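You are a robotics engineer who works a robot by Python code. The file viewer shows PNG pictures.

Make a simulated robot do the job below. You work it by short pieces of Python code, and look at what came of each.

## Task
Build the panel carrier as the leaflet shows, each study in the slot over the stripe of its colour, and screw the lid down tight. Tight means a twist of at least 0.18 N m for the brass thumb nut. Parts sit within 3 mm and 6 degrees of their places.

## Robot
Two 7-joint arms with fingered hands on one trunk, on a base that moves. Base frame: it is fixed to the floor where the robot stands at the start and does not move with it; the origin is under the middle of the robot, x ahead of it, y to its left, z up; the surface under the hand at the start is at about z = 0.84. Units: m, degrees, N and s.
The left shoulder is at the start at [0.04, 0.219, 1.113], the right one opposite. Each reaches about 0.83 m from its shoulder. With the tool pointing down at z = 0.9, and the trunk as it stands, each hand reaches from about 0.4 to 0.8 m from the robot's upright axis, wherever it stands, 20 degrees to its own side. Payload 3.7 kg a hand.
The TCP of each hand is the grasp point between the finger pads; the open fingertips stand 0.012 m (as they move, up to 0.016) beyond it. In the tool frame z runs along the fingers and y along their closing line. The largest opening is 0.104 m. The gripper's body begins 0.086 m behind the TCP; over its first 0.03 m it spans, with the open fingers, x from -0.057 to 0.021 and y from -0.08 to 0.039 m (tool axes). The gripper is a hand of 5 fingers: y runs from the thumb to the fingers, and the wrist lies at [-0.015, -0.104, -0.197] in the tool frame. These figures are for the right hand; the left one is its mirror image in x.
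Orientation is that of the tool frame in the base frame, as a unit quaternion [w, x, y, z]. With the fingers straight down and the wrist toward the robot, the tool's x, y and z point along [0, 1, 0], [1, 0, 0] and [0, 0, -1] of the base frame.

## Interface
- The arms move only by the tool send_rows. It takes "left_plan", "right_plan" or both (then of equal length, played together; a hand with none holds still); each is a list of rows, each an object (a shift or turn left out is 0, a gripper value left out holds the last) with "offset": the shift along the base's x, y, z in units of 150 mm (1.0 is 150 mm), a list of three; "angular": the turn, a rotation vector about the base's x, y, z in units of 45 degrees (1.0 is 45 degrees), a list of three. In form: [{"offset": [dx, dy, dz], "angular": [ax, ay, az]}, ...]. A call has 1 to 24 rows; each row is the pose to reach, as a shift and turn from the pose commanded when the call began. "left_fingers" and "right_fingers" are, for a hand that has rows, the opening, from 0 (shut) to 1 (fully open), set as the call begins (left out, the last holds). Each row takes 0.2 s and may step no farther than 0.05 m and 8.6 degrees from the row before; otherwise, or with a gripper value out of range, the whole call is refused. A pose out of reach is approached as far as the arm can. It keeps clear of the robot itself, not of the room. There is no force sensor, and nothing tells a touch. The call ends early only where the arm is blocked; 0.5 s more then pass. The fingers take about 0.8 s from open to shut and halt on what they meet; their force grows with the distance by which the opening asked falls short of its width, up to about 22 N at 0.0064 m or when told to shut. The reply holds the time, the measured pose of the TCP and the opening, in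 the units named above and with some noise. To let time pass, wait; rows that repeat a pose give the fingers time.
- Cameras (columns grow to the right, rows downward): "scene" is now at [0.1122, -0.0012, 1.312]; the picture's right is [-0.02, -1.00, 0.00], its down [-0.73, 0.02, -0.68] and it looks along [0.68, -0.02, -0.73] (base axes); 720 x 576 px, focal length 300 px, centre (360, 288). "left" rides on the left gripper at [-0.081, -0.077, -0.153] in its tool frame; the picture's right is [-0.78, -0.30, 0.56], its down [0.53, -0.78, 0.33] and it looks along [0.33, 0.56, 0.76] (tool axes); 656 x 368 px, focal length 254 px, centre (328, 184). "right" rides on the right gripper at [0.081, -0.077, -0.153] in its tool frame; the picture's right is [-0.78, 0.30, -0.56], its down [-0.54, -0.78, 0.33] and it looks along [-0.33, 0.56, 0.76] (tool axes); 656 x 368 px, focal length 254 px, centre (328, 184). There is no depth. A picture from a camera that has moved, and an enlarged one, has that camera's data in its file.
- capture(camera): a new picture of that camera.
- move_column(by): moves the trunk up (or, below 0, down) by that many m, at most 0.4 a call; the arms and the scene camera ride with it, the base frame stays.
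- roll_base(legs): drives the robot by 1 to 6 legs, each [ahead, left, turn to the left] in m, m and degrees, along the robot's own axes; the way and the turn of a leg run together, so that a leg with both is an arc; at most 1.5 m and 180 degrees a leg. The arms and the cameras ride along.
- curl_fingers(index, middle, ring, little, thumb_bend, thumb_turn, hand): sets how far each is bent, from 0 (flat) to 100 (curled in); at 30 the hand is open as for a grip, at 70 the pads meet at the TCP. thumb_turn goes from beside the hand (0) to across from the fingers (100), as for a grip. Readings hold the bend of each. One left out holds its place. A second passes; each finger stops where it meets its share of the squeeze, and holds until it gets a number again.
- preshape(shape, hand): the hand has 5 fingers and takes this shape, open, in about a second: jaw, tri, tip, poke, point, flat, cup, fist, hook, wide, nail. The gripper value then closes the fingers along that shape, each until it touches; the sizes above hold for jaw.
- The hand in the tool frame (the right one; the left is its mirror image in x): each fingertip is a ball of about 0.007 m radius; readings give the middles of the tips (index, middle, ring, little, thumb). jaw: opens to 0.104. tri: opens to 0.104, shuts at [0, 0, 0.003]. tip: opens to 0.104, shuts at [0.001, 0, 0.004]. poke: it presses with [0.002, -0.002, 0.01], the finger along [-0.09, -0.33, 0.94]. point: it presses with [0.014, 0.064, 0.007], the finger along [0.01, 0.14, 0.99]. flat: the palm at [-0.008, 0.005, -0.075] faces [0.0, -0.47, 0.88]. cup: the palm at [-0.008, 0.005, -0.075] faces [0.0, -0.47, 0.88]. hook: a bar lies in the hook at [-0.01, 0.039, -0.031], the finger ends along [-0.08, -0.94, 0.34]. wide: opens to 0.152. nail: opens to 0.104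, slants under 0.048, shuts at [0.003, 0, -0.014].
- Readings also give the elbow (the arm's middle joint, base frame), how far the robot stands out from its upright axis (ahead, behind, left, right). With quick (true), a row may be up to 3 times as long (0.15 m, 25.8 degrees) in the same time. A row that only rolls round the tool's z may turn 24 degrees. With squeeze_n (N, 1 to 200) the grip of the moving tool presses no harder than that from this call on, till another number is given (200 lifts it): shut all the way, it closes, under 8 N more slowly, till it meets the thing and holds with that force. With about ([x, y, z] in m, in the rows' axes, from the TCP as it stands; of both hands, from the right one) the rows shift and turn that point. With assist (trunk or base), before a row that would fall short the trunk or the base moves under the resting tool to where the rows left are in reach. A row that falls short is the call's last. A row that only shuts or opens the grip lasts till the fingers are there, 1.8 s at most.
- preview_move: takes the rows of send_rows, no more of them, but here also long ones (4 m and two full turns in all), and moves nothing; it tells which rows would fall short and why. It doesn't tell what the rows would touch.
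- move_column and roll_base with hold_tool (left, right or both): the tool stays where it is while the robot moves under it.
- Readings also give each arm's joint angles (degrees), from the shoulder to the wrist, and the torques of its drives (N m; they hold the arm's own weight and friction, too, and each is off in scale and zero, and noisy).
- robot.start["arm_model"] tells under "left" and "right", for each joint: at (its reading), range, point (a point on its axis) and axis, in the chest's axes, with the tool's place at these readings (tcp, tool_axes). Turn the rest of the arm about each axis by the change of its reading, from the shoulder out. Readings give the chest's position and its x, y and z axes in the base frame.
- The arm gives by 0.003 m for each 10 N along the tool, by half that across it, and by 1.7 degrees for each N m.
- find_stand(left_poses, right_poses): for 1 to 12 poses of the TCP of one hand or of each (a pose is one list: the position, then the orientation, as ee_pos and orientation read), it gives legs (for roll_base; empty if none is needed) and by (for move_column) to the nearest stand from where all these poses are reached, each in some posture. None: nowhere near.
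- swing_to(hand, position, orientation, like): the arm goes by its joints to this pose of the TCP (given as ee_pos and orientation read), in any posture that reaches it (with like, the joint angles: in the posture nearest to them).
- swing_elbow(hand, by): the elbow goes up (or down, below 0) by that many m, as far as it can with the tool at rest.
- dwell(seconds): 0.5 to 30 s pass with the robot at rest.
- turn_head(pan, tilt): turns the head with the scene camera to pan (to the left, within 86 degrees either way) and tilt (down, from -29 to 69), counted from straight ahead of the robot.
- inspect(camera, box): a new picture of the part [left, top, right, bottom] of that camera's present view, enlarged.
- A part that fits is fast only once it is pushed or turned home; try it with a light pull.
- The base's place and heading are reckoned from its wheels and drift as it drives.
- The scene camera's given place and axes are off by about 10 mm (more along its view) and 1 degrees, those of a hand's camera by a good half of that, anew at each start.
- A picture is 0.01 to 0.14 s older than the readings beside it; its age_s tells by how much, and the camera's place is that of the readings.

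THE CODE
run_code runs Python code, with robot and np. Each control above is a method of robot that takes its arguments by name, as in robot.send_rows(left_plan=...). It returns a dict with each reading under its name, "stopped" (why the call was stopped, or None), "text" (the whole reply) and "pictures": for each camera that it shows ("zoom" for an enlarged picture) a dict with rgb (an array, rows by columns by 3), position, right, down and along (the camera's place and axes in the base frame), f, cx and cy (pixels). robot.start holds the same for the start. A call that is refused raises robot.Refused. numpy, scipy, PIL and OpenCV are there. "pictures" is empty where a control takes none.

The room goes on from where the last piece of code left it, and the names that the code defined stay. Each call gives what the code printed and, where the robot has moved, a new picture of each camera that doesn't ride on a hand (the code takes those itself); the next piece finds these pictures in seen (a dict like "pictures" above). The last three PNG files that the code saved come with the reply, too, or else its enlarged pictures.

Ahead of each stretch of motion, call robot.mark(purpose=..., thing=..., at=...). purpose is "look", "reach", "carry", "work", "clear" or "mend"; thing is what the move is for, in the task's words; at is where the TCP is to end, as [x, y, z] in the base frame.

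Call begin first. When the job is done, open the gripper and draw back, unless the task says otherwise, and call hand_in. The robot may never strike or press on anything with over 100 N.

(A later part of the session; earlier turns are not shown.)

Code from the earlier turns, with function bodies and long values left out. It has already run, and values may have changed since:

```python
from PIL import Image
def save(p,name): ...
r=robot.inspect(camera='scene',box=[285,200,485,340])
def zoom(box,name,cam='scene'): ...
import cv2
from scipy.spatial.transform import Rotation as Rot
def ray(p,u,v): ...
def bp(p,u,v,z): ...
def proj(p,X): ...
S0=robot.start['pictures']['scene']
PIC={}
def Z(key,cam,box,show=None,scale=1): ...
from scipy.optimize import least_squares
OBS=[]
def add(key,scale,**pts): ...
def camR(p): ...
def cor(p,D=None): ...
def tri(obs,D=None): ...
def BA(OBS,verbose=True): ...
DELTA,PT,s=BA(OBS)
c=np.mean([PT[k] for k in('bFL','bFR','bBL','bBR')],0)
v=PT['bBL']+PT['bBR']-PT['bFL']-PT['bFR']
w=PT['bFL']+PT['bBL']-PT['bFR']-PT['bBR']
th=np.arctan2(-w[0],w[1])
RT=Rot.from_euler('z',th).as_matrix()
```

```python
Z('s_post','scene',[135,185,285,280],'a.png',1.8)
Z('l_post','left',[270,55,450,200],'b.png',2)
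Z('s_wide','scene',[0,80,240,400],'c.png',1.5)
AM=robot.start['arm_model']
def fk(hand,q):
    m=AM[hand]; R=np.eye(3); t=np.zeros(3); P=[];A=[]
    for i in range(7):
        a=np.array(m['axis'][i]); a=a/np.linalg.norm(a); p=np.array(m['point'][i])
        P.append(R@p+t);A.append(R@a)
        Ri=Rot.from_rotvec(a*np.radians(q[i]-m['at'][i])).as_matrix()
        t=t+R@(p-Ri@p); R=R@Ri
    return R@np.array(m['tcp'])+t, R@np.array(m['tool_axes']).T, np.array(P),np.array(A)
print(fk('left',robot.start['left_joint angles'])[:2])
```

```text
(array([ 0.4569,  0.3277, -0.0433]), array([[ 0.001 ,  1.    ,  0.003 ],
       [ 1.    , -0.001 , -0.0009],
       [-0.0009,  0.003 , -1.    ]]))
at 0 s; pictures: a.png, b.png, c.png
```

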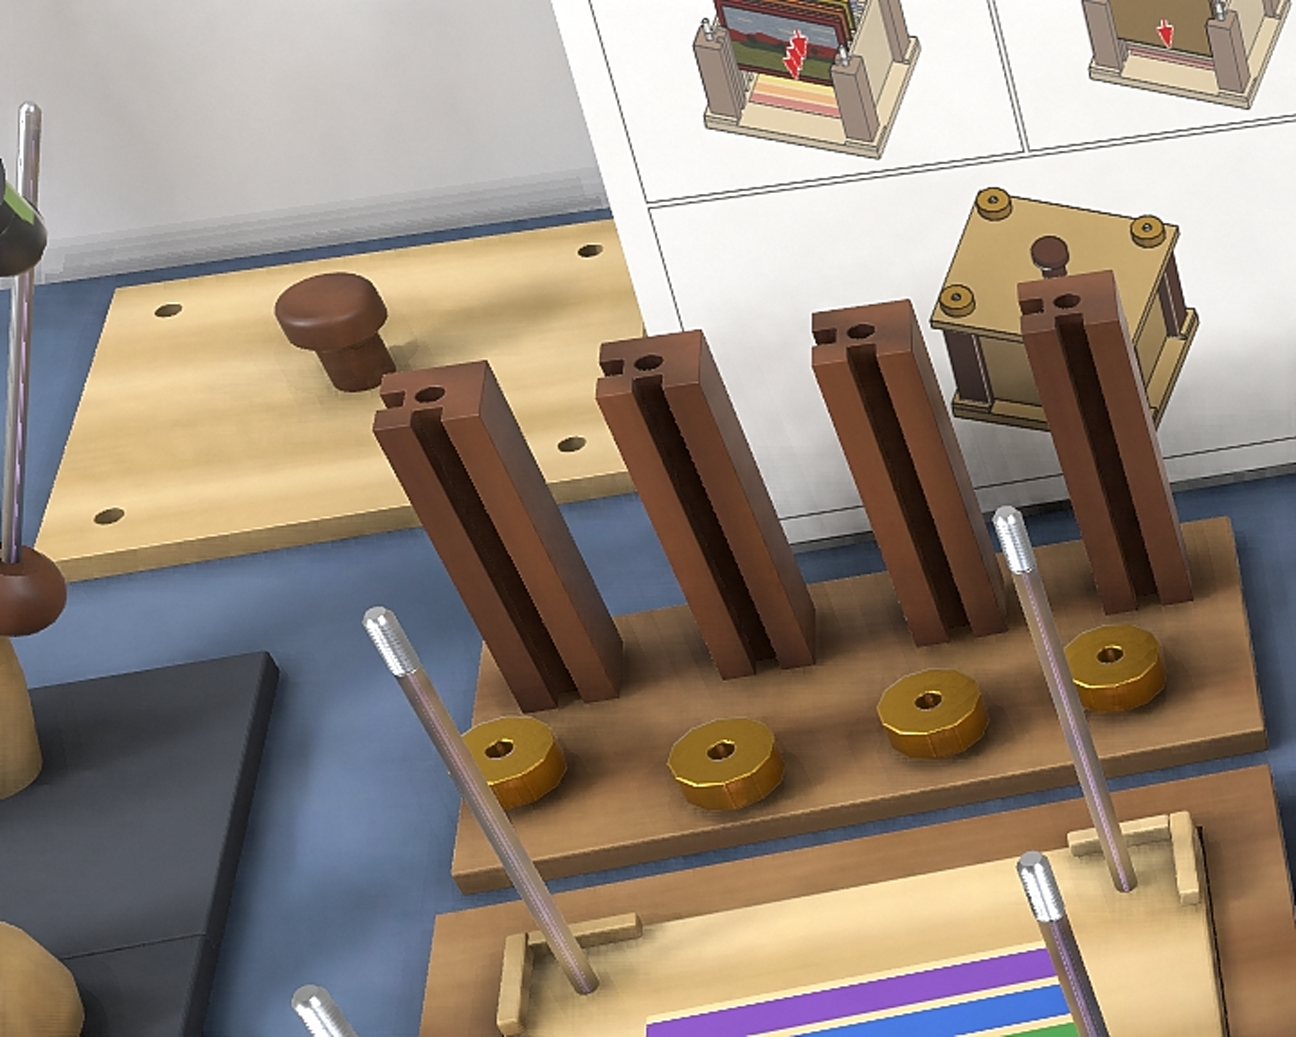

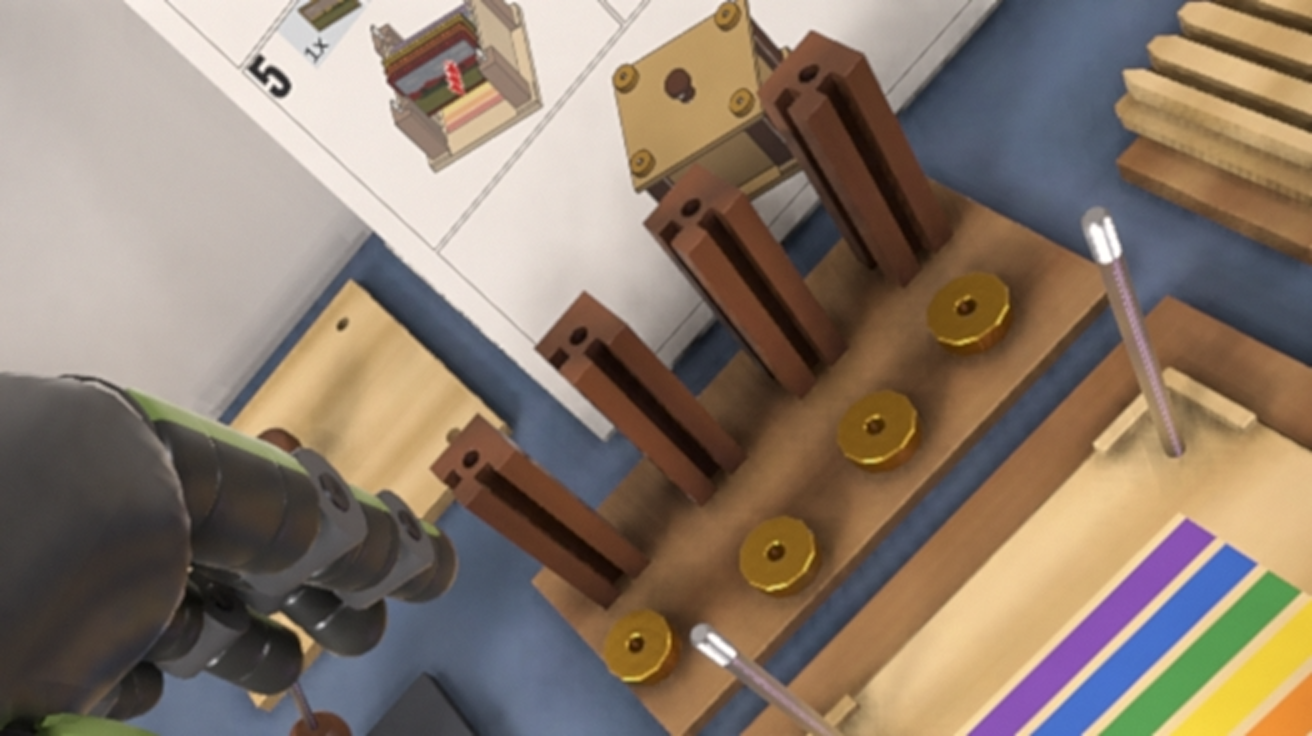

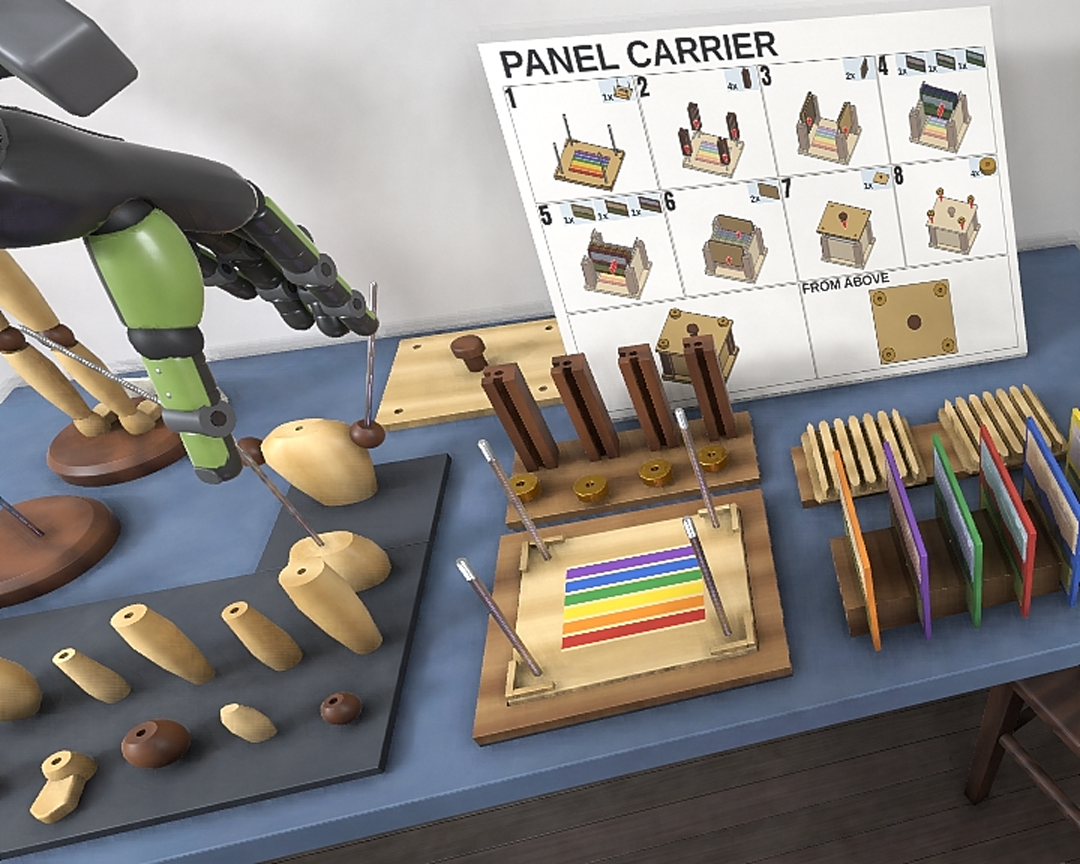

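```python
OBS=[o for o in OBS if o[1] not in('leafLR','fFR')]
add('s_post',1.8,P1=(429,394),P2=(648,362),P3=(860,331),P4=(1067,301),lidBR=(590,250),lidFR=(571,444),tBR=(1006,514),tBL=(377,613),n1=(499,748),n2=(720,749),n3=(928,700),n4=(1110,654),pbFL=(452,876),pbFR=(1267,731),
  P1a=(373,431),P1b=(477,415),P1c=(487,361),P1d=(383,375),P4a=(1020,308),P4b=(1118,296),P4c=(1113,270),P4d=(1018,283),P4ab=(1107,614),P1ab=(526,711),ball=(14,590),lidBL=(168,310),lidFL=(109,516),knob=(331,297))
add('l_post',2,P1=(471,459),P2=(578,336),P3=(690,207),P4=(809,73),lidBR=(342,324),lidFR=(454,436),tBR=(1096,218),tBL=(700,634),n1=(636,645),n2=(775,552),n3=(875,426),n4=(966,306),P1a=(461,502),P1c=(479,415),P1d=(430,467),P1b=(513,451),P4a=(793,126),P4b=(864,54),P4c=(814,30),P4d=(758,94),P4ab=(903,286),P1ab=(607,609),ball=(322,742))
DELTA,PT,s=BA(OBS)
print(DELTA, np.sqrt(np.mean(s.fun**2)))
c=np.mean([PT[k] for k in('bFL','bFR','bBL','bBR')],0);w=PT['bFL']+PT['bBL']-PT['bFR']-PT['bBR']
th=np.arctan2(-w[0],w[1]); RT=Rot.from_euler('z',th).as_matrix(); C0=np.array([c[0],c[1],0])
def toT(X): return (np.array(X)-C0)@RT
def frT(X): return np.array(X)@RT.T+C0
print(C0,np.degrees(th))
for n in PT:
    if n[0] in 'Pltbn': print(n,toT(PT[n]))
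def bpT(key,u,v,z,scale=1): return toT(bp(cor(PIC[key]),u/scale,v/scale,z))
zl=PT['lidFR'][2]
for n,uv in dict(BL=(168,310),FL=(109,516),BR=(590,250),FR=(571,444),cBL=(114,288),cFL=(36,558)).items(): print('lid',n,bpT('s_post',*uv,zl,1.8))
for n,uv in dict(leafBL=(593,419),leafBR=(1027,355),tabF1=(300,840),tabF2=(1070,655),matFR=(381,770),matBR=(451,455)).items(): print(n,bpT('s_wide',*uv,0.827,1.5))
print('leaf BL',bpT('l_post',604,441,.827,2))
```

```text
bad ('l_base', 'n3', 243.5, 88.0) [-2.6167 -0.0233]
bad ('l_base', 'n4', 273.0, 49.5) [-2.6578  0.1111]
bad ('s_rack', 'yN', 493.88888888888886, 286.1111111111111) [1.994  0.1985]
bad ('s_rack', 'rkFLt', 87.77777777777777, 422.77777777777777) [-0.8106  2.5408]
bad ('s_rack', 'c1r1n', 59.44444444444444, 257.22222222222223) [2.069  0.0568]
bad ('l_rack', 'tBR', 143.0, 238.5) [-0.6417  2.2465]
bad ('s_post', 'P1a', 207.22222222222223, 239.44444444444443) [ 0.9038 -2.5718]
bad ('s_post', 'P4a', 566.6666666666666, 171.11111111111111) [-0.4734  9.9243]
bad ('s_post', 'P4b', 621.1111111111111, 164.44444444444443) [-0.434   8.2968]
{'scene': array([ 0.0002, -0.0009,  0.0109, -0.017 , -0.0017, -0.0075]), 'left': array([ 0.0006,  0.0041, -0.0008,  0.0019,  0.0006,  0.0192]), 'right': array([ 0.0023, -0.0015, -0.0002,  0.0048,  0.0026, -0.0003])} 0.9057121207493927
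[0.5011 0.2369 0.    ] 15.171778284079783
P1 [0.1829 0.0753 0.9302]
P1a [0.1747 0.0874 0.9289]
P1ab [0.1719 0.0874 0.8386]
P1b [0.1728 0.0642 0.9286]
P1c [0.1944 0.0635 0.9293]
P1d [0.1945 0.0867 0.9304]
P2 [0.183  0.0247 0.9299]
P3 [ 0.1826 -0.0259  0.9301]
P4 [ 0.1818 -0.0765  0.9301]
P4a [ 0.1775 -0.063   0.9253]
P4ab [ 0.1717 -0.0646  0.8383]
P4b [ 0.1698 -0.0881  0.9304]
P4c [ 0.1926 -0.0885  0.9298]
P4d [ 0.1929 -0.0646  0.9299]
bB [-0.0939 -0.3069  0.8399]
bBL [0.0554 0.0626 0.8464]
bBR [ 0.055  -0.0627  0.8455]
bF [ 0.0207 -0.3066  0.928 ]
bFL [-0.0554  0.0626  0.8482]
bFR [-0.055  -0.0625  0.8469]
bN [-0.0934 -0.3064  0.9269]
ball [0.187  0.1883 0.8904]
lidBR [0.4081 0.0848 0.8355]
lidFR [0.2952 0.0835 0.8376]
n1 [0.1416 0.0867 0.852 ]
n2 [0.1267 0.0324 0.8512]
n3 [ 0.1325 -0.019   0.8508]
n4 [ 0.1381 -0.0661  0.8507]
tBL [0.056  0.0621 0.9593]
tBR [ 0.0544 -0.0634  0.9599]
tFL [-0.0541  0.0617  0.9607]
tFR [-0.0546 -0.0629  0.96  ]
lid BL [0.4038 0.2096 0.8376]
lid FL [0.295  0.2091 0.8376]
lid BR [0.404  0.0839 0.8376]
lid FR [0.2953 0.0834 0.8376]
lid cBL [0.4218 0.228  0.8376]
lid cFL [0.2797 0.2256 0.8376]
leafBL [0.2491 0.0404 0.827 ]
leafBR [ 0.2377 -0.3844  0.827 ]
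tabF1 [-0.1256  0.2011  0.827 ]
tabF2 [-0.1259 -0.2939  0.827 ]
matFR [-0.0886  0.163   0.827 ]
matBR [0.23  0.161 0.827]
leaf BL [0.2383 0.0429 0.827 ]
at 0 s; pictures: none, as the robot has not moved
```

```python
def Rz(d): return Rot.from_euler('z',d,degrees=True).as_matrix()
def Rx(d): return Rot.from_euler('x',d,degrees=True).as_matrix()
def Ry(d): return Rot.from_euler('y',d,degrees=True).as_matrix()
RD=np.array([[0,1,0],[1,0,0],[0,0,-1.]]).T
def rod(a,t):
    K=np.array([[0,-a[2],a[1]],[a[2],0,-a[0]],[-a[1],a[0],0]]); return np.eye(3)+np.sin(t)*K+(1-np.cos(t))*K@K
_M={h:(np.array(AM[h]['axis'])/np.linalg.norm(AM[h]['axis'],axis=1)[:,None],np.array(AM[h]['point']),np.array(AM[h]['at']),np.array(AM[h]['range']),np.array(AM[h]['tcp']),np.array(AM[h]['tool_axes']).T) for h in AM}
def fk(hand,q):
    ax,pt,at,_,tcp,ta=_M[hand]; R=np.eye(3); t=np.zeros(3); P=[];A=[]
    for i in range(7):
        P.append(R@pt[i]+t);A.append(R@ax[i]); Ri=rod(ax[i],np.radians(q[i]-at[i])); t=t+R@(pt[i]-Ri@pt[i]); R=R@Ri
    return R@tcp+t,R@ta,np.array(P),np.array(A)
def ik(hand,p,R,q0,it=60,margin=2):
    rg=_M[hand][3]; lo=rg[:,0]+margin; hi=rg[:,1]-margin; mid=rg.mean(1); hw=(rg[:,1]-rg[:,0])/2
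    q=np.array(q0,float)
    for k in range(it):
        x,Rc,P,A=fk(hand,q); e=np.r_[p-x,0.3*Rot.from_matrix(R@Rc.T).as_rotvec()]
        J=np.vstack([np.cross(A,x-P).T,0.3*A.T]); 
        W=np.ones(7)
        for _ in range(3):
            Jw=J*W; Ji=Jw.T@np.linalg.inv(Jw@Jw.T+1e-4*np.eye(6)); dq=Ji@e
            g=-((q-mid)/hw)**5*0.1*(k<it-12); dq=dq+W*(g-Ji@(Jw@g))
            bad=((q<=lo+1e-6)&(dq<0))|((q>=hi-1e-6)&(dq>0))
            if not bad.any(): break
            W[bad]=0
        dq=np.degrees(dq); dq*=min(1,10/max(1e-9,np.abs(dq).max())); q=np.clip(q+dq,lo,hi)
        if np.linalg.norm(e)<2e-4 and np.abs(dq).max()<0.3: break
    x,Rc,P,A=fk(hand,q); err=np.linalg.norm(np.r_[p-x,0.3*Rot.from_matrix(R@Rc.T).as_rotvec()])
    return q,err,P
def yawrange(hand,p,q0=None):
    q0=AM[hand]['at'] if q0 is None else q0
    q,e,P=ik(hand,p,RD,q0,120)
    out=[]
    for s in(-1,1):
        qq=q; last=None
        for y in range(0,200,10):
            qq,e,P=ik(hand,p,Rz(s*y)@RD,qq,30)
            if e<1.5e-3: last=s*y
            elif last is not None: break
        out.append(last)
    return out
import time; t=time.time()
for dz in(-0.17,-0.27):
  for x in(0.4,0.5,0.6,0.7):
    print(dz,x,[ (y,yawrange('left',np.array([x,y,dz]))) for y in(-0.25,-0.1,0.05,0.2,0.35)])
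print(time.time()-t)
print(bp(S0,350,497,0.3),bp(S0,350,497,0.2))
```

```text
-0.17 0.4 [(-0.25, [-120, None]), (-0.1, [-190, 70]), (0.05, [-190, 110]), (0.2, [-190, 110]), (0.35, [-190, 130])]
-0.17 0.5 [(-0.25, [-80, None]), (-0.1, [-140, 60]), (0.05, [-190, 130]), (0.2, [-190, 140]), (0.35, [-170, 150])]
-0.17 0.6 [(-0.25, [None, None]), (-0.1, [-80, 30]), (0.05, [-100, 90]), (0.2, [-100, 110]), (0.35, [-80, 120])]
-0.17 0.7 [(-0.25, [None, None]), (-0.1, [None, None]), (0.05, [-50, 30]), (0.2, [-50, 60]), (0.35, [-30, 60])]
-0.27 0.4 [(-0.25, [-120, None]), (-0.1, [-190, 70]), (0.05, [-190, 100]), (0.2, [-190, 90]), (0.35, [-190, 120])]
-0.27 0.5 [(-0.25, [-80, None]), (-0.1, [-130, 60]), (0.05, [-190, 130]), (0.2, [-190, 130]), (0.35, [-180, 150])]
-0.27 0.6 [(-0.25, [None, None]), (-0.1, [-80, 30]), (0.05, [-100, 80]), (0.2, [-100, 110]), (0.35, [-80, 120])]
-0.27 0.7 [(-0.25, [None, None]), (-0.1, [None, None]), (0.05, [-40, 30]), (0.2, [-40, 60]), (0.35, [-20, 60])]
33.65186166763306
[0.2533 0.0227 0.3   ] [0.2673 0.0251 0.2   ]
at 0 s; pictures: none, as the robot has not moved
```

```python
from scipy.spatial.transform import Slerp
def track(hand,poses,stand,hz,q0=None,n=6):
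    q=np.array(AM[hand]['at']) if q0 is None else q0; out=[]; prev=None
    for (p,R) in poses:
        p=np.array(p)-[stand[0],stand[1],hz]
        if prev is None: x,Rc,_,_=fk(hand,q); prev=(x,Rc)
        sl=Slerp([0,1],Rot.from_matrix([prev[1],R])); worst=0
        for t in np.linspace(0,1,n+1)[1:]:
            q,e,P=ik(hand,prev[0]+(p-prev[0])*t,sl(t).as_matrix(),q,25); worst=max(worst,e)
        rg=_M[hand][3]; mg=np.minimum(q-rg[:,0],rg[:,1]-q)
        out.append((round(worst*1000),int(mg.min()),int(mg.argmin())+1,q.round(),P[3].round(2))); prev=(p,R)
    return out
Y=lambda a:Rz(a)@RD
seq=[((.182,.075,1.0),Y(-90)),((.182,.075,.915),Y(-90)),((.182,.075,1.05),Y(-90)),((.055,.063,1.05),Y(0)),((.055,.063,.92),Y(0)),
((.182,.025,1.0),Y(90)),((.182,.025,.915),Y(90)),((.182,.025,1.05),Y(90)),((0.05,.063,1.05),Y(0)),((-.055,.063,1.05),Y(-90)),((-.055,.063,.92),Y(-90)),((-.055,.063,1.05),Y(-170)),((-.055,-.063,1.05),Y(-90)),((-.055,.063,.95),Y(0)),((-.036,-.343,1.0),Y(-90)),((-.036,-.343,.92),Y(-90)),((-.033,0,1.04),Y(0))]
for stand,hz in(((-.45,-.13),1.17),((-.45,-.13),1.22)):
    print(stand,hz)
    for s_,o in zip(seq,track('left',seq,stand,hz)): print(s_[0],o)
```

```text
(-0.45, -0.13) 1.17
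(0.182, 0.075, 1.0) (13, 2, 4, array([ 92.,   9., -53.,   4.,  90., -97., -94.]), array([0.35, 0.25, 0.02]))
(0.182, 0.075, 0.915) (11, 2, 4, array([ 83.,  10., -49.,   4.,  87., -91., -98.]), array([ 0.35,  0.26, -0.02]))
(0.182, 0.075, 1.05) (10, 2, 4, array([  96.,   10.,  -49.,    4.,   85., -101.,  -90.]), array([0.35, 0.26, 0.05]))
(0.055, 0.063, 1.05) (193, 2, 4, array([102.,   0., -56.,   4.,  56., -89.,   2.]), array([0.35, 0.2 , 0.08]))
(0.055, 0.063, 0.92) (203, 2, 4, array([ 85.,   0., -50.,   4.,  50., -74.,   1.]), array([ 0.36,  0.2 , -0.01]))
(0.182, 0.025, 1.0) (183, 2, 4, array([  92.,  -14.,  -67.,    4.,   31., -104.,  103.]), array([0.34, 0.12, 0.02]))
(0.182, 0.025, 0.915) (6, 2, 4, array([ 83., -14., -67.,   4.,  29., -97., 107.]), array([ 0.34,  0.12, -0.03]))
(0.182, 0.025, 1.05) (6, 2, 4, array([  97.,  -14.,  -65.,    4.,   30., -108.,  100.]), array([0.34, 0.12, 0.04]))
(0.05, 0.063, 1.05) (197, 2, 4, array([102.,  -0., -49.,   4.,  49., -90.,   2.]), array([0.35, 0.2 , 0.08]))
(-0.055, 0.063, 1.05) (206, 2, 4, array([  97.,   10., -125.,    4.,  162., -113.,  -89.]), array([0.35, 0.26, 0.03]))
(-0.055, 0.063, 0.92) (189, 2, 4, array([  78.,   12.,  -40.,    4.,   79., -109.,  -99.]), array([ 0.35,  0.27, -0.05]))
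(-0.055, 0.063, 1.05) (215, 2, 3, array([  91.,   -4., -145.,    4.,  157., -113., -157.]), array([ 0.35,  0.19, -0.01]))
(-0.055, -0.063, 1.05) (227, 2, 3, array([ 102.,  -14., -145.,    4.,  162., -113.,  -73.]), array([0.34, 0.13, 0.05]))
(-0.055, 0.063, 0.95) (334, 2, 3, array([ 102.,   -4., -145.,    4.,  141., -113.,    6.]), array([0.35, 0.18, 0.05]))
(-0.036, -0.343, 1.0) (325, 2, 2, array([  99.,  -21., -145.,    4.,  162., -113.,  -67.]), array([0.33, 0.09, 0.03]))
(-0.036, -0.343, 0.92) (328, 2, 2, array([  91.,  -21., -145.,    4.,  162., -113.,  -71.]), array([ 0.33,  0.09, -0.01]))
(-0.033, 0, 1.04) (309, 2, 2, array([ 111.,  -21., -145.,    4.,  136., -113.,   22.]), array([0.32, 0.09, 0.09]))
(-0.45, -0.13) 1.22
(0.182, 0.075, 1.0) (12, 2, 4, array([ 87.,   9., -52.,   4.,  89., -93., -97.]), array([ 0.35,  0.25, -0.  ]))
(0.182, 0.075, 0.915) (12, 2, 4, array([  79.,   10.,  -49.,    4.,   87.,  -87., -101.]), array([ 0.35,  0.26, -0.05]))
(0.182, 0.075, 1.05) (13, 2, 4, array([ 92.,   9., -48.,   4.,  85., -97., -94.]), array([0.35, 0.26, 0.02]))
(0.055, 0.063, 1.05) (200, 2, 4, array([ 95.,   0., -55.,   4.,  55., -84.,   2.]), array([0.35, 0.2 , 0.04]))
(0.055, 0.063, 0.92) (203, 2, 4, array([ 79.,   0., -49.,   4.,  48., -66.,   1.]), array([ 0.35,  0.2 , -0.05]))
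(0.182, 0.025, 1.0) (180, 2, 4, array([  87.,  -14.,  -66.,    4.,   30., -100.,  105.]), array([ 0.34,  0.12, -0.01]))
(0.182, 0.025, 0.915) (6, 5, 4, array([ 78., -13., -67.,   8.,  28., -95., 111.]), array([ 0.34,  0.13, -0.06]))
(0.182, 0.025, 1.05) (0, 2, 6, array([  88.,   -5.,  -68.,   26.,   34., -113.,  109.]), array([ 0.35,  0.17, -0.  ]))
(0.05, 0.063, 1.05) (0, 28, 4, array([ 99.,  53., -95., 116.,  61., -73.,  68.]), array([0.24, 0.46, 0.03]))
(-0.055, 0.063, 1.05) (0, 33, 4, array([ 89.,  64., -83., 110., 118., -69., -47.]), array([ 0.19,  0.5 , -0.  ]))
(-0.055, 0.063, 0.92) (0, 36, 4, array([ 71.,  62., -85., 107., 108., -57., -56.]), array([ 0.19,  0.49, -0.05]))
(-0.055, 0.063, 1.05) (0, 5, 6, array([  93.,   40.,  -90.,   89.,  126., -110., -114.]), array([0.29, 0.41, 0.01]))
(-0.055, -0.063, 1.05) (0, 32, 4, array([ 90.,  46., -85., 112., 108., -61., -27.]), array([0.27, 0.43, 0.  ]))
(-0.055, 0.063, 0.95) (0, 7, 4, array([ 75.,  61., -91., 137.,  38., -78.,  82.]), array([ 0.2 ,  0.49, -0.04]))
(-0.036, -0.343, 1.0) (0, 18, 2, array([ 83.,  -4., -85.,  74.,  90., -57., -14.]), array([ 0.35,  0.17, -0.04]))
(-0.036, -0.343, 0.92) (0, 17, 2, array([ 73.,  -5., -87.,  71.,  83., -53., -18.]), array([ 0.34,  0.17, -0.09]))
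(-0.033, 0, 1.04) (0, 11, 4, array([ 86.,  46., -81., 132.,  54., -92.,  83.]), array([ 0.27,  0.43, -0.01]))
at 0 s; pictures: none, as the robot has not moved
```

```python
rs=[robot.capture(camera='left') for _ in range(6)]
print(np.std([r['left_ee_pos'] for r in rs],0),np.std([r['left_orientation'] for r in rs],0),np.std([r['pictures']['left']['position'] for r in rs],0),np.std([r['pictures']['left']['along'] for r in rs],0))
robot.mark(purpose='reach',thing='corner posts',at=list(frT([0.182,-0.076,0.92])))
r=robot.move_column(by=0.11); print(r['stopped'],r['chest position'])
r=robot.roll_base(legs=[[0.099,-0.02,15.2]]); print(r['text'])
```

```text
Traceback (most recent call last):
  File "code14", line 3, in <module>
    print(np.std([r['left_ee_pos'] for r in rs],0),np.std([r['left_orientation'] for r in rs],0),np.std([r['pictures']['left']['position'] for r in rs],0),np.std([r['pictures']['left']['along'] for r in rs],0))
                  ~^^^^^^^^^^^^^^^
KeyError: 'left_ee_pos'
at 0 s; pictures: none, as the robot has not moved
```

```python
print(rs[0].keys(), rs[0]['text'])
print(np.std([r['pictures']['left']['position'] for r in rs],0),np.std([r['pictures']['left']['along'] for r in rs],0))
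robot.mark(purpose='reach',thing='corner posts',at=[float(v) for v in frT([0.182,-0.076,0.92])])
r=robot.move_column(by=0.11); print(r['stopped'],r['chest position'])
r=robot.roll_base(legs=[[0.099,-0.02,15.2]]); print(r['text']); ST=r
```

```text
dict_keys(['stopped', 'text', 'taken', 'pictures']) taken
[0. 0. 0.] [0. 0. 0.]
None [0.0032, 0.0011, 1.2213]
time: 3.9
left_ee_pos: [0.459, 0.4352, 1.1765]
left_orientation: [0.0, 0.605, 0.796, -0.001]
left_opening: 0.1038
left_shape: jaw
left_bend: [30.0, 30.0, 30.0, 30.0, 30.0, 97.0]
left_fingertips: [[-0.0066, 0.0575, 0.0034], [0.0112, 0.0589, 0.0032], [0.0281, 0.0595, 0.0004], [0.0438, 0.0574, -0.0188], [0.0002, -0.0586, 0.0018]]
left_joint angles: [65.1, 58.8, -24.5, 113.2, 67.0, -106.6, 33.9]
left_joint torques: [8.75, 3.81, 4.84, 0.62, -0.43, 0.74, 0.15]
left_elbow: [0.1694, 0.5153, 1.1678]
right_ee_pos: [0.5923, -0.0412, 1.2599]
right_orientation: [0.0, 0.605, 0.796, -0.002]
right_opening: 0.1039
right_shape: jaw
right_bend: [30.0, 30.0, 30.0, 30.0, 30.0, 97.0]
right_fingertips: [[0.006, 0.058, 0.0029], [-0.0109, 0.0589, 0.0039], [-0.0276, 0.0593, -0.0002], [-0.0428, 0.0572, -0.0191], [-0.0002, -0.0588, 0.0021]]
right_joint angles: [100.2, 38.4, -54.6, 106.7, -106.0, 112.2, -121.4]
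right_joint torques: [11.91, -0.82, 7.01, -1.36, -0.58, -0.41, -0.08]
right_elbow: [0.4922, -0.3161, 1.2802]
trunk travel left (down, up): [-0.459, 0.012]
robot x, y, heading: [0.1014, -0.0068, 15.6]
stands out: [0.54, 0.298, 0.566, 0.479]
chest position: [0.1048, -0.0042, 1.2221]
chest axes: [[0.9634, 0.268, -0.0032], [-0.268, 0.9634, -0.0008], [0.0029, 0.0016, 1.0]]
head pan, tilt: [-1.3, 47.1]
at 4 s; pictures: scene
```

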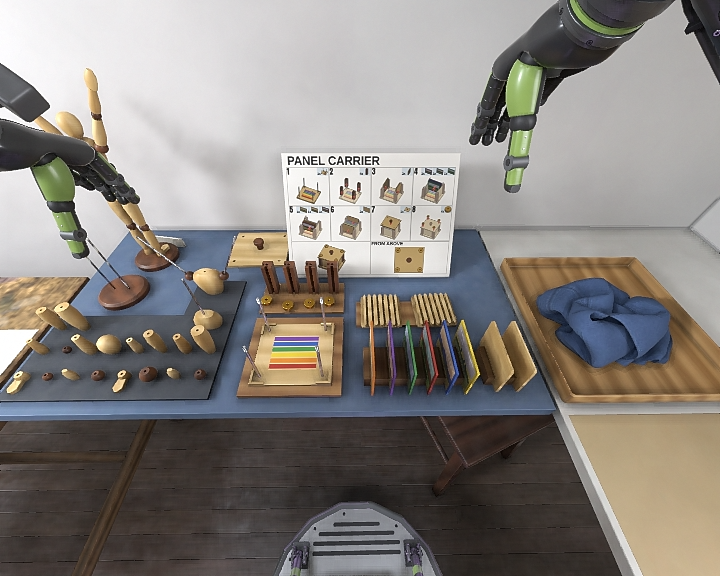

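```python
STAND=1
for k in PIC: PIC[k]['stand']=0
def Z(key,cam,box,show=None,scale=1):
    r=robot.inspect(camera=cam,box=[int(round(b)) for b in box]); z=dict(r['pictures']['zoom']); z['cam']=cam; z['stand']=STAND; z['st']=dict((k,v) for k,v in ST.items() if k not in('pictures','text'))
    PIC[key]=z
    if show: showpic(key,show,scale)
    return z
def showpic(key,name,scale=1,lines=None,pts=None):
    z=PIC[key]; im=np.ascontiguousarray(np.asarray(z['rgb']).astype('uint8'))
    if scale!=1: im=cv2.resize(im,None,fx=scale,fy=scale,interpolation=cv2.INTER_CUBIC)
    Image.fromarray(im).save(name)
def full(cam):
    z=dict(robot.capture(camera=cam)['pictures'][cam]); z['cam']=cam; z['stand']=STAND; return z
def ZT(key,cam,XT,w,show=None,scale=1):
    p=cor(full(cam)); u,v=proj(p,frT(XT)); H,W=p['rgb'].shape[:2]; h=w*H/W
    u=np.clip(u,w/2,W-w/2); v=np.clip(v,h/2,H-h/2)
    return Z(key,cam,[u-w/2,v-h/2,u+w/2,v+h/2],show,scale)
ZT('s1_base','scene',[0.06,0,0.89],180,'a.png',1.8)
ZT('l1_base','left',[0.07,0,0.88],270,'b.png',2)
ZT('r1_rack','right',[0.06,-0.25,0.88],250,'c.png',2)
```

```text
at 4 s; pictures: a.png, b.png, c.png
```

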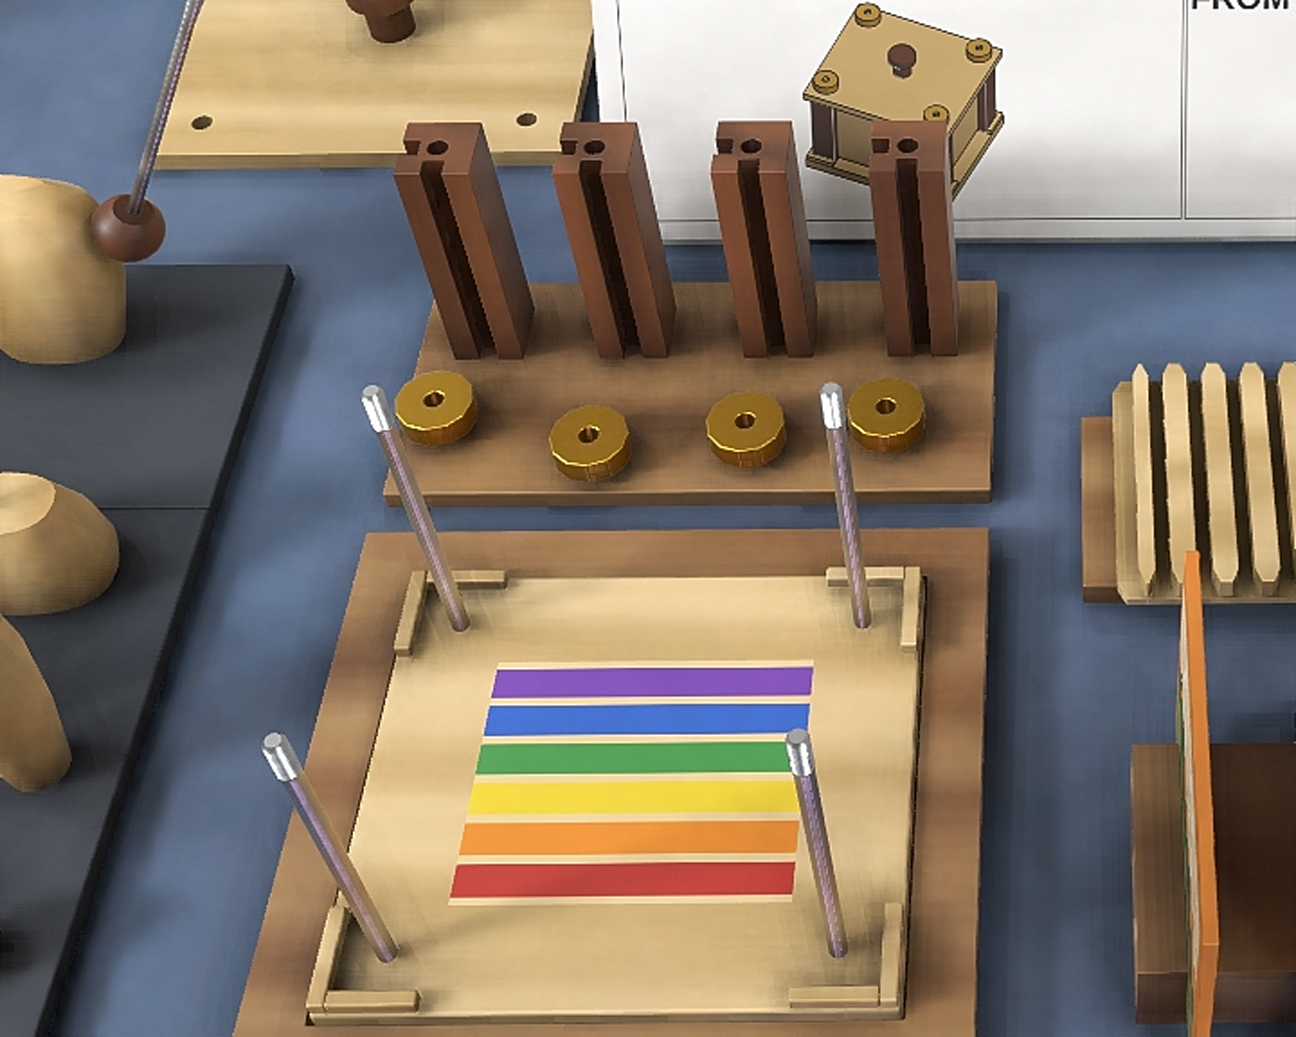

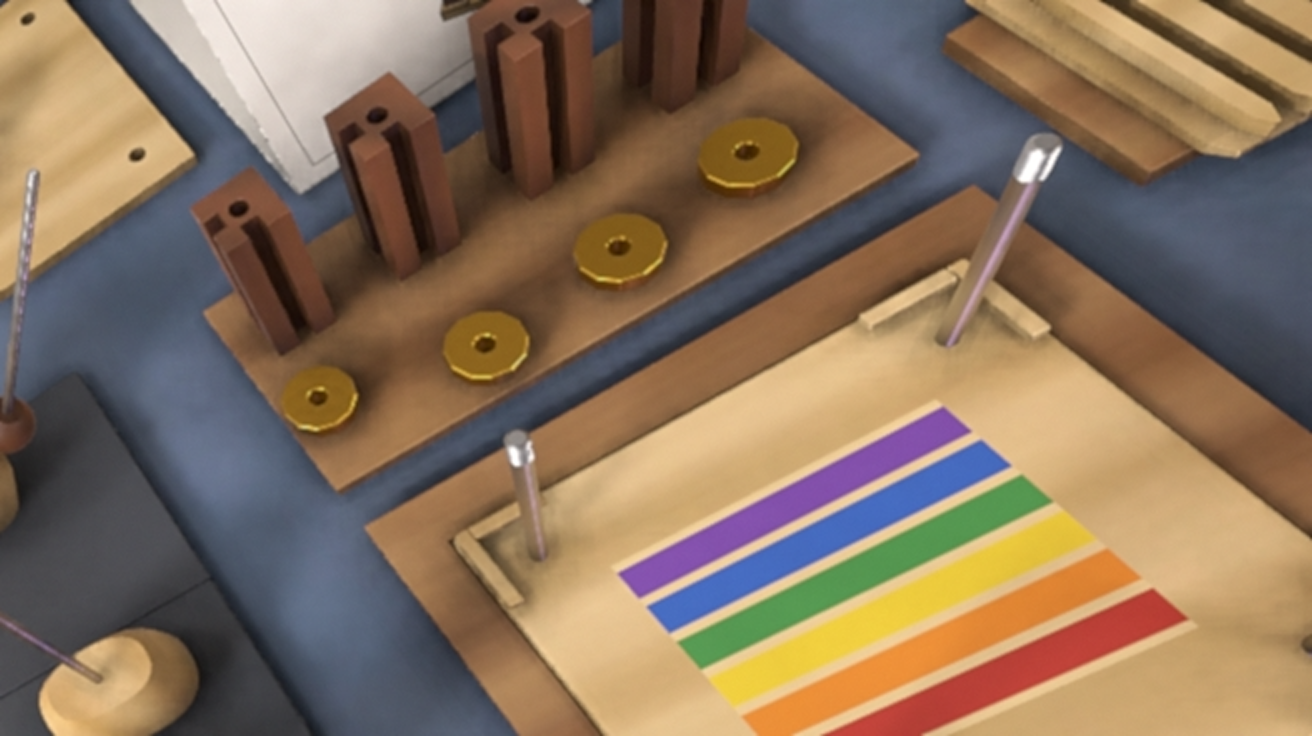

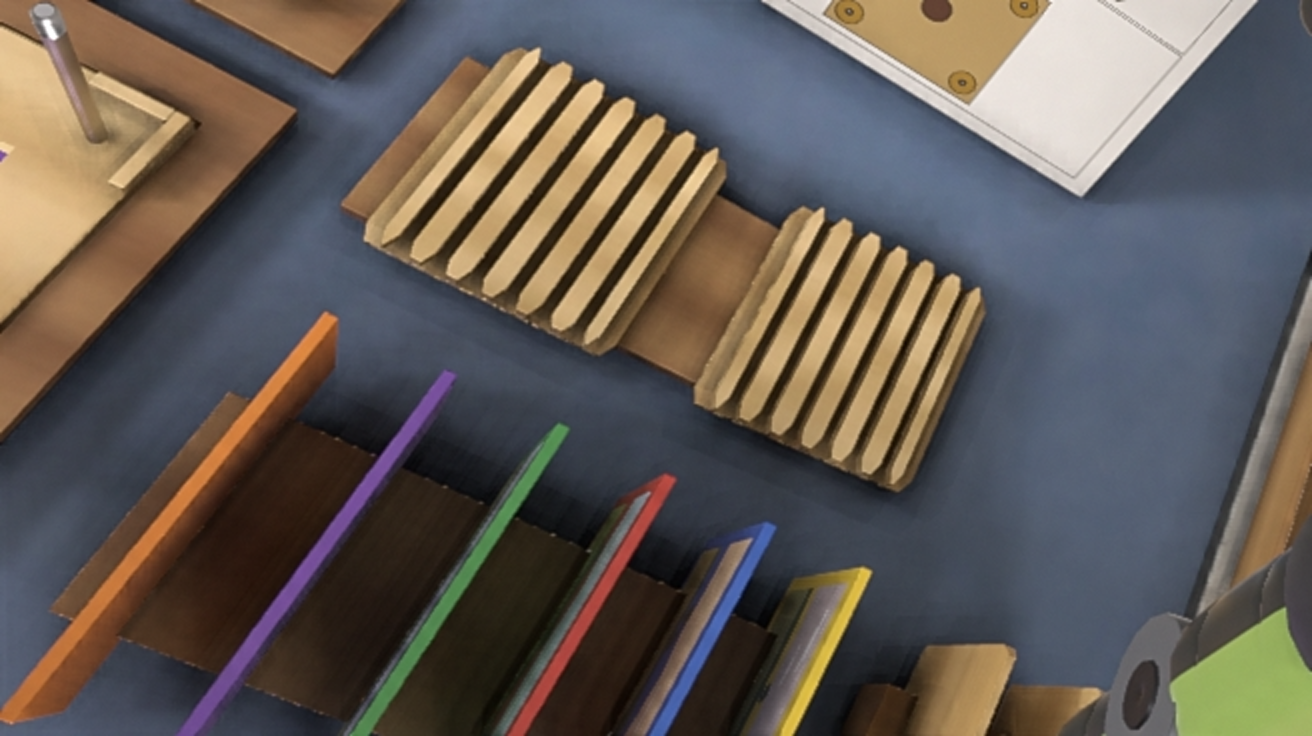

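```python
OBS=[o for o in OBS if not(o[0]=='s_post' and o[1] in('P4a','P4b','P1a'))]
add('s1_base',1.8,P1=(437,148),P2=(594,147),P3=(751,146),P4=(907,145),n1=(434,399),n2=(588,434),n3=(745,421),n4=(886,406),tBL=(372,392),tBR=(831,389),tFL=(274,740),tFR=(798,737),bBL=(461,625),bBR=(863,623),bFL=(388,956),bFR=(839,951),pFL=(497,669),pFR=(813,667),rNL=(450,897),rNR=(792,893),fBL=(366,533),fBR=(989,528),pbFL=(384,494),pbFR=(992,488),lidFL=(202,122),lidFR=(527,119),cbBL=(1082,418),cbFL=(1082,590),c1r1f=(1141,364),oF=(1191,551),oN=(1210,943),rkBLt=(1131,745),P1a=(395,175),P1d=(407,124),P1c=(481,123),P1b=(471,174),P1ab=(454,360),P4ab=(888,355))
add('l1_base',2,P1=(239,208),P2=(377,115),P3=(527,14),n1=(318,397),n2=(485,343),n3=(619,246),n4=(747,150),tBL=(517,438),tBR=(1045,143),bBL=(540,555),bBR=(946,340),pFL=(618,574),pFR=(942,406),rNR=(1188,618),fBL=(365,527),fBR=(975,185),pbFL=(338,488),pbFR=(919,155),lidFR=(137,155),lidBR=(27,19),cbBL=(943,41),cbFL=(1143,172),P1a=(228,252),P1d=(190,209),P1c=(250,167),P1b=(288,208),P1ab=(282,353))
add('r1_rack',2,tBR=(42,11),bBR=(97,136),fBR=(297,108),pbFR=(333,66),cbBL=(465,57),cbFL=(341,206),c1r1f=(539,48),c1r7f=(717,148),c2r1f=(822,208),c2r7f=(978,288),c1r1n=(384,243),c1r7n=(589,342),c2r7n=(896,481),oF=(330,314),pF=(450,372),gF=(563,425),rF=(669,476),bF=(769,523),yF=(866,568),oN=(8,716),rkBLt=(228,392),rkFLt=(51,608))
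from scipy.sparse import lil_matrix
LEVEL=[['pFL','pFR','rNL','rNR','bFL','bFR','bBL','bBR'],['tFL','tFR','tBL','tBR'],['P1','P2','P3','P4','P1a','P1b','P1c','P1d','P4c','P4d'],['n1','n2','n3','n4'],['oF','pF','gF','rF','bF','yF','oN','pN','gN','rN','bN','yN'],['c1r1f','c1r7f','c2r1f','c2r7f','c1r1n','c1r7n','c2r7n'],['lidFR','lidBR','lidFL','lidBL']]
VERT=[('bFL','tFL'),('bFR','tFR'),('bBL','tBL'),('bBR','tBR')]
NU={};SO={}
def skey(p): return (p['cam'],)+tuple(np.round(p['position'],4))+tuple(np.round(p['along'],4))
def cor(p,D=None,nu=None,so=None):
    D=(D or DELTA)[p['cam']]; nu=NU if nu is None else nu; so=SO if so is None else so
    D=D+nu.get(skey(p),0)
    R=camR(p); R2=R@Rot.from_rotvec(D[3:]).as_matrix(); pos=np.array(p['position'])+R@D[:3]
    s=so.get(p.get('stand',STAND))
    if s is not None:
        Rs=rod(np.array([0,0,1.]),s[2]); pos=Rs@(pos-[.1,0,0])+[.1+s[0],s[1],0]; R2=Rs@R2
    q=dict(p); q['position']=pos; q['right'],q['down'],q['along']=R2.T; return q
def BA(ref=1,verbose=True,nsig=(.0004,.0015)):
    global DELTA,NU,SO,PT
    names=sorted({o[1] for o in OBS})
    names=[n for n in names if np.ptp(np.array([PIC[o[0]]['position'] for o in OBS if o[1]==n]),axis=0).max()>0.02]
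    ni={n:i for i,n in enumerate(names)}
    X0=np.array([PT[n] if n in PT else tri([(k,u,v) for k,m,u,v in OBS if m==n]) for n in names])
    cams=['scene','left','right']; ob=[o for o in OBS if o[1] in ni]
    keys=sorted({o[0] for o in ob}); sk=sorted({skey(PIC[k]) for k in keys}); sts=sorted({PIC[k]['stand'] for k in keys}-{ref})
    grp={k:([ni[o[1]] for o in ob if o[0]==k],np.array([o[2:] for o in ob if o[0]==k])) for k in keys}
    n0=18;n1=n0+6*len(sk);n2=n1+3*len(sts)
    def un(x):
        x=x*.001
        return {c:x[6*i:6*i+6] for i,c in enumerate(cams)},{s:x[n0+6*i:n0+6*i+6] for i,s in enumerate(sk)},{s:x[n1+3*i:n1+3*i+3] for i,s in enumerate(sts)},x[n2:].reshape(-1,3)
    def f(x):
        D,nu,so,X=un(x); r=[]
        for k in keys:
            C=cor(PIC[k],D,nu,so); e=(proj(C,X[grp[k][0]])-grp[k][1])/0.6; r.append((e/np.sqrt(np.sqrt(1+e**2/4))).ravel())
        for c,s_,a in(('scene',.008,.012),('left',.004,.008),('right',.004,.008)): r+= [D[c][:3]/s_,D[c][3:]/a]
        for s_ in sk: r+=[nu[s_][:3]/nsig[0],nu[s_][3:]/nsig[1]]
        for s_ in sts: r.append(so[s_]/[.01,.01,.02])
        for g in LEVEL:
            z=X[[ni[n] for n in g if n in ni],2]
            if len(z): r.append((z-z.mean())/.0003)
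        for a,b in VERT: r.append((X[ni[a],:2]-X[ni[b],:2])/.0003)
        return np.concatenate(r)
    x0=np.r_[np.concatenate([DELTA[c] for c in cams]),np.concatenate([NU.get(s,np.zeros(6)) for s in sk]),np.concatenate([SO.get(s,np.zeros(3)) for s in sts]),X0.ravel()]*1000
    x=x0
    for it in range(6):
        r=f(x); J=np.array([(f(x+np.eye(len(x))[i]*.01)-r)/.01 for i in range(len(x))]).T
        dx=-np.linalg.solve(J.T@J+1e-6*np.eye(len(x)),J.T@r); x=x+dx
        if np.abs(dx).max()<.05: break
    DELTA,NU,SO,X=un(x); PT=dict(zip(names,X)); cov=np.sqrt(np.diag(np.linalg.inv(J.T@J)))
    if verbose:
        for k in keys:
            e=proj(cor(PIC[k]),X[grp[k][0]])-grp[k][1]; bad=[(names[i],ee.round(1).tolist()) for i,ee in zip(grp[k][0],e) if np.linalg.norm(ee)>2]
            print(k,'rms %.2f'%np.sqrt((e**2).mean()),bad)
        for i,c in enumerate(cams): print(c,DELTA[c]*1000,cov[6*i:6*i+6].round(1))
        print('stands',SO,'sd of bFL',cov[n2+3*ni['bFL']:n2+3*ni['bFL']+3])
def setT():
    global C0,RT,th
    c=np.mean([PT[k] for k in('bFL','bFR','bBL','bBR','tFL','tFR','tBL','tBR')],0)
    w=sum(PT[a+'FL']+PT[a+'BL']-PT[a+'FR']-PT[a+'BR'] for a in'bt'); v=sum(PT[a+'BL']+PT[a+'BR']-PT[a+'FR']-PT[a+'FL'] for a in'bt')
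    th=(np.arctan2(-w[0],w[1])+np.arctan2(v[1],v[0]))/2; RT=Rz(np.degrees(th)); C0=np.array([c[0],c[1],0]); print('T',C0,np.degrees(th))
t=time.time();BA();setT();print(time.time()-t)
for n in PT: print(n,toT(PT[n]))
```

```text
l1_base rms 0.74 [('cbBL', [1.7, -2.6]), ('cbFL', [3.5, 0.2])]
l_base rms 0.56 []
l_post rms 0.57 [('P1a', [2.4, 1.7])]
l_rack rms 0.61 [('cbFL', [-0.7, 2.1])]
r1_rack rms 0.91 [('pbFR', [0.9, 3.9]), ('c2r7n', [-2.9, 0.3]), ('rkFLt', [0.3, -2.1])]
r_base rms 0.43 []
r_rack rms 0.48 []
s1_base rms 0.51 [('P1b', [-2.3, -0.5])]
s_base rms 0.61 []
s_post rms 0.31 []
s_rack rms 0.69 [('rkFLt', [-0.9, 3.1])]
scene [  1.8948  -3.6485  18.2875  -8.9035  -2.4549 -10.5261] [2.9 2.8 2.8 1.8 3.6 3.8]
left [ 0.4464 -0.0742  4.726   8.5366 -0.427  11.4192] [2.7 2.8 2.7 3.1 2.4 3.9]
right [ 4.5527 -5.036   5.1793 11.797   6.4411 -0.0865] [2.8 2.7 2.7 3.3 2.6 4. ]
stands {0: array([0.0004, 0.0022, 0.0053])} sd of bFL [2.7645 2.775  3.4816]
T [0.5091 0.2389 0.    ] 15.583955316970938
8.459795951843262
P1 [0.1818 0.0758 0.9305]
P1a [0.17   0.0869 0.9305]
P1ab [0.1708 0.0871 0.8399]
P1b [0.1703 0.0641 0.9302]
P1c [0.1934 0.0639 0.9303]
P1d [0.1933 0.0876 0.9305]
P2 [0.1818 0.0253 0.9305]
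P3 [ 0.1818 -0.0251  0.9306]
P4 [ 0.1817 -0.0756  0.9306]
P4ab [ 0.1712 -0.0641  0.8396]
P4c [ 0.1926 -0.0878  0.9306]
P4d [ 0.1929 -0.064   0.9305]
bB [-0.0933 -0.3063  0.8403]
bBL [0.0546 0.0626 0.8464]
bBR [ 0.0548 -0.0624  0.8462]
bF [ 0.0214 -0.306   0.9275]
bFL [-0.0547  0.0625  0.8464]
bFR [-0.0546 -0.0624  0.8462]
bN [-0.0936 -0.3052  0.9273]
ball [0.1846 0.1873 0.8918]
c1r1f [ 0.1535 -0.1514  0.8545]
c1r1n [ 0.0632 -0.1521  0.8543]
c1r7f [ 0.154  -0.2272  0.8543]
c1r7n [ 0.0637 -0.2279  0.8546]
c2r1f [ 0.1541 -0.2762  0.8544]
c2r7f [ 0.1575 -0.3522  0.8545]
c2r7n [ 0.0671 -0.3555  0.8542]
cbBL [ 0.1413 -0.1314  0.8404]
cbFL [ 0.0715 -0.1314  0.8401]
cbFLb [ 0.071  -0.1316  0.8332]
fBL [0.0929 0.1009 0.843 ]
fBR [ 0.0931 -0.1008  0.8429]
gB [-0.0931 -0.2334  0.8408]
gF [ 0.0215 -0.2336  0.9273]
gN [-0.0932 -0.2332  0.9272]
lidBR [0.4049 0.0845 0.839 ]
lidFL [0.2941 0.2088 0.8389]
lidFR [0.2948 0.0834 0.839 ]
n1 [0.1423 0.087  0.8517]
n2 [0.1266 0.0326 0.8516]
n3 [ 0.1322 -0.0187  0.8516]
n4 [ 0.138  -0.0656  0.8516]
oB [-0.0932 -0.1608  0.8402]
oF [ 0.0218 -0.1613  0.9275]
oN [-0.0929 -0.161   0.9271]
pB [-0.0931 -0.1972  0.8408]
pF [ 0.0217 -0.1975  0.9275]
pFL [0.038  0.0482 0.8465]
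pFR [ 0.0383 -0.0482  0.8463]
pN [-0.0933 -0.1973  0.9274]
pbFL [0.1122 0.1005 0.8385]
pbFR [ 0.1125 -0.101   0.8379]
rB [-0.0936 -0.27    0.841 ]
rF [ 0.0214 -0.2699  0.9275]
rN [-0.0933 -0.2692  0.9274]
rNL [-0.0375  0.0484  0.8464]
rNR [-0.0374 -0.0482  0.8462]
rkBLt [-0.0004 -0.145   0.8633]
rkFLb [-0.0708 -0.1453  0.8333]
rkFLt [-0.069  -0.1443  0.8602]
tBL [0.0547 0.0625 0.9593]
tBR [ 0.0542 -0.0625  0.9594]
tFL [-0.0545  0.0623  0.9593]
tFR [-0.0545 -0.0625  0.9592]
w1F [ 0.0123 -0.4007  0.9337]
w1N [-0.0901 -0.4002  0.9332]
w2F [ 0.0115 -0.4403  0.9345]
w2N [-0.0908 -0.4401  0.9342]
yB [-0.094  -0.3422  0.8412]
yF [ 0.0215 -0.3425  0.9275]
yN [-0.0932 -0.3416  0.9274]
at 4 s; pictures: none, as the robot has not moved
```

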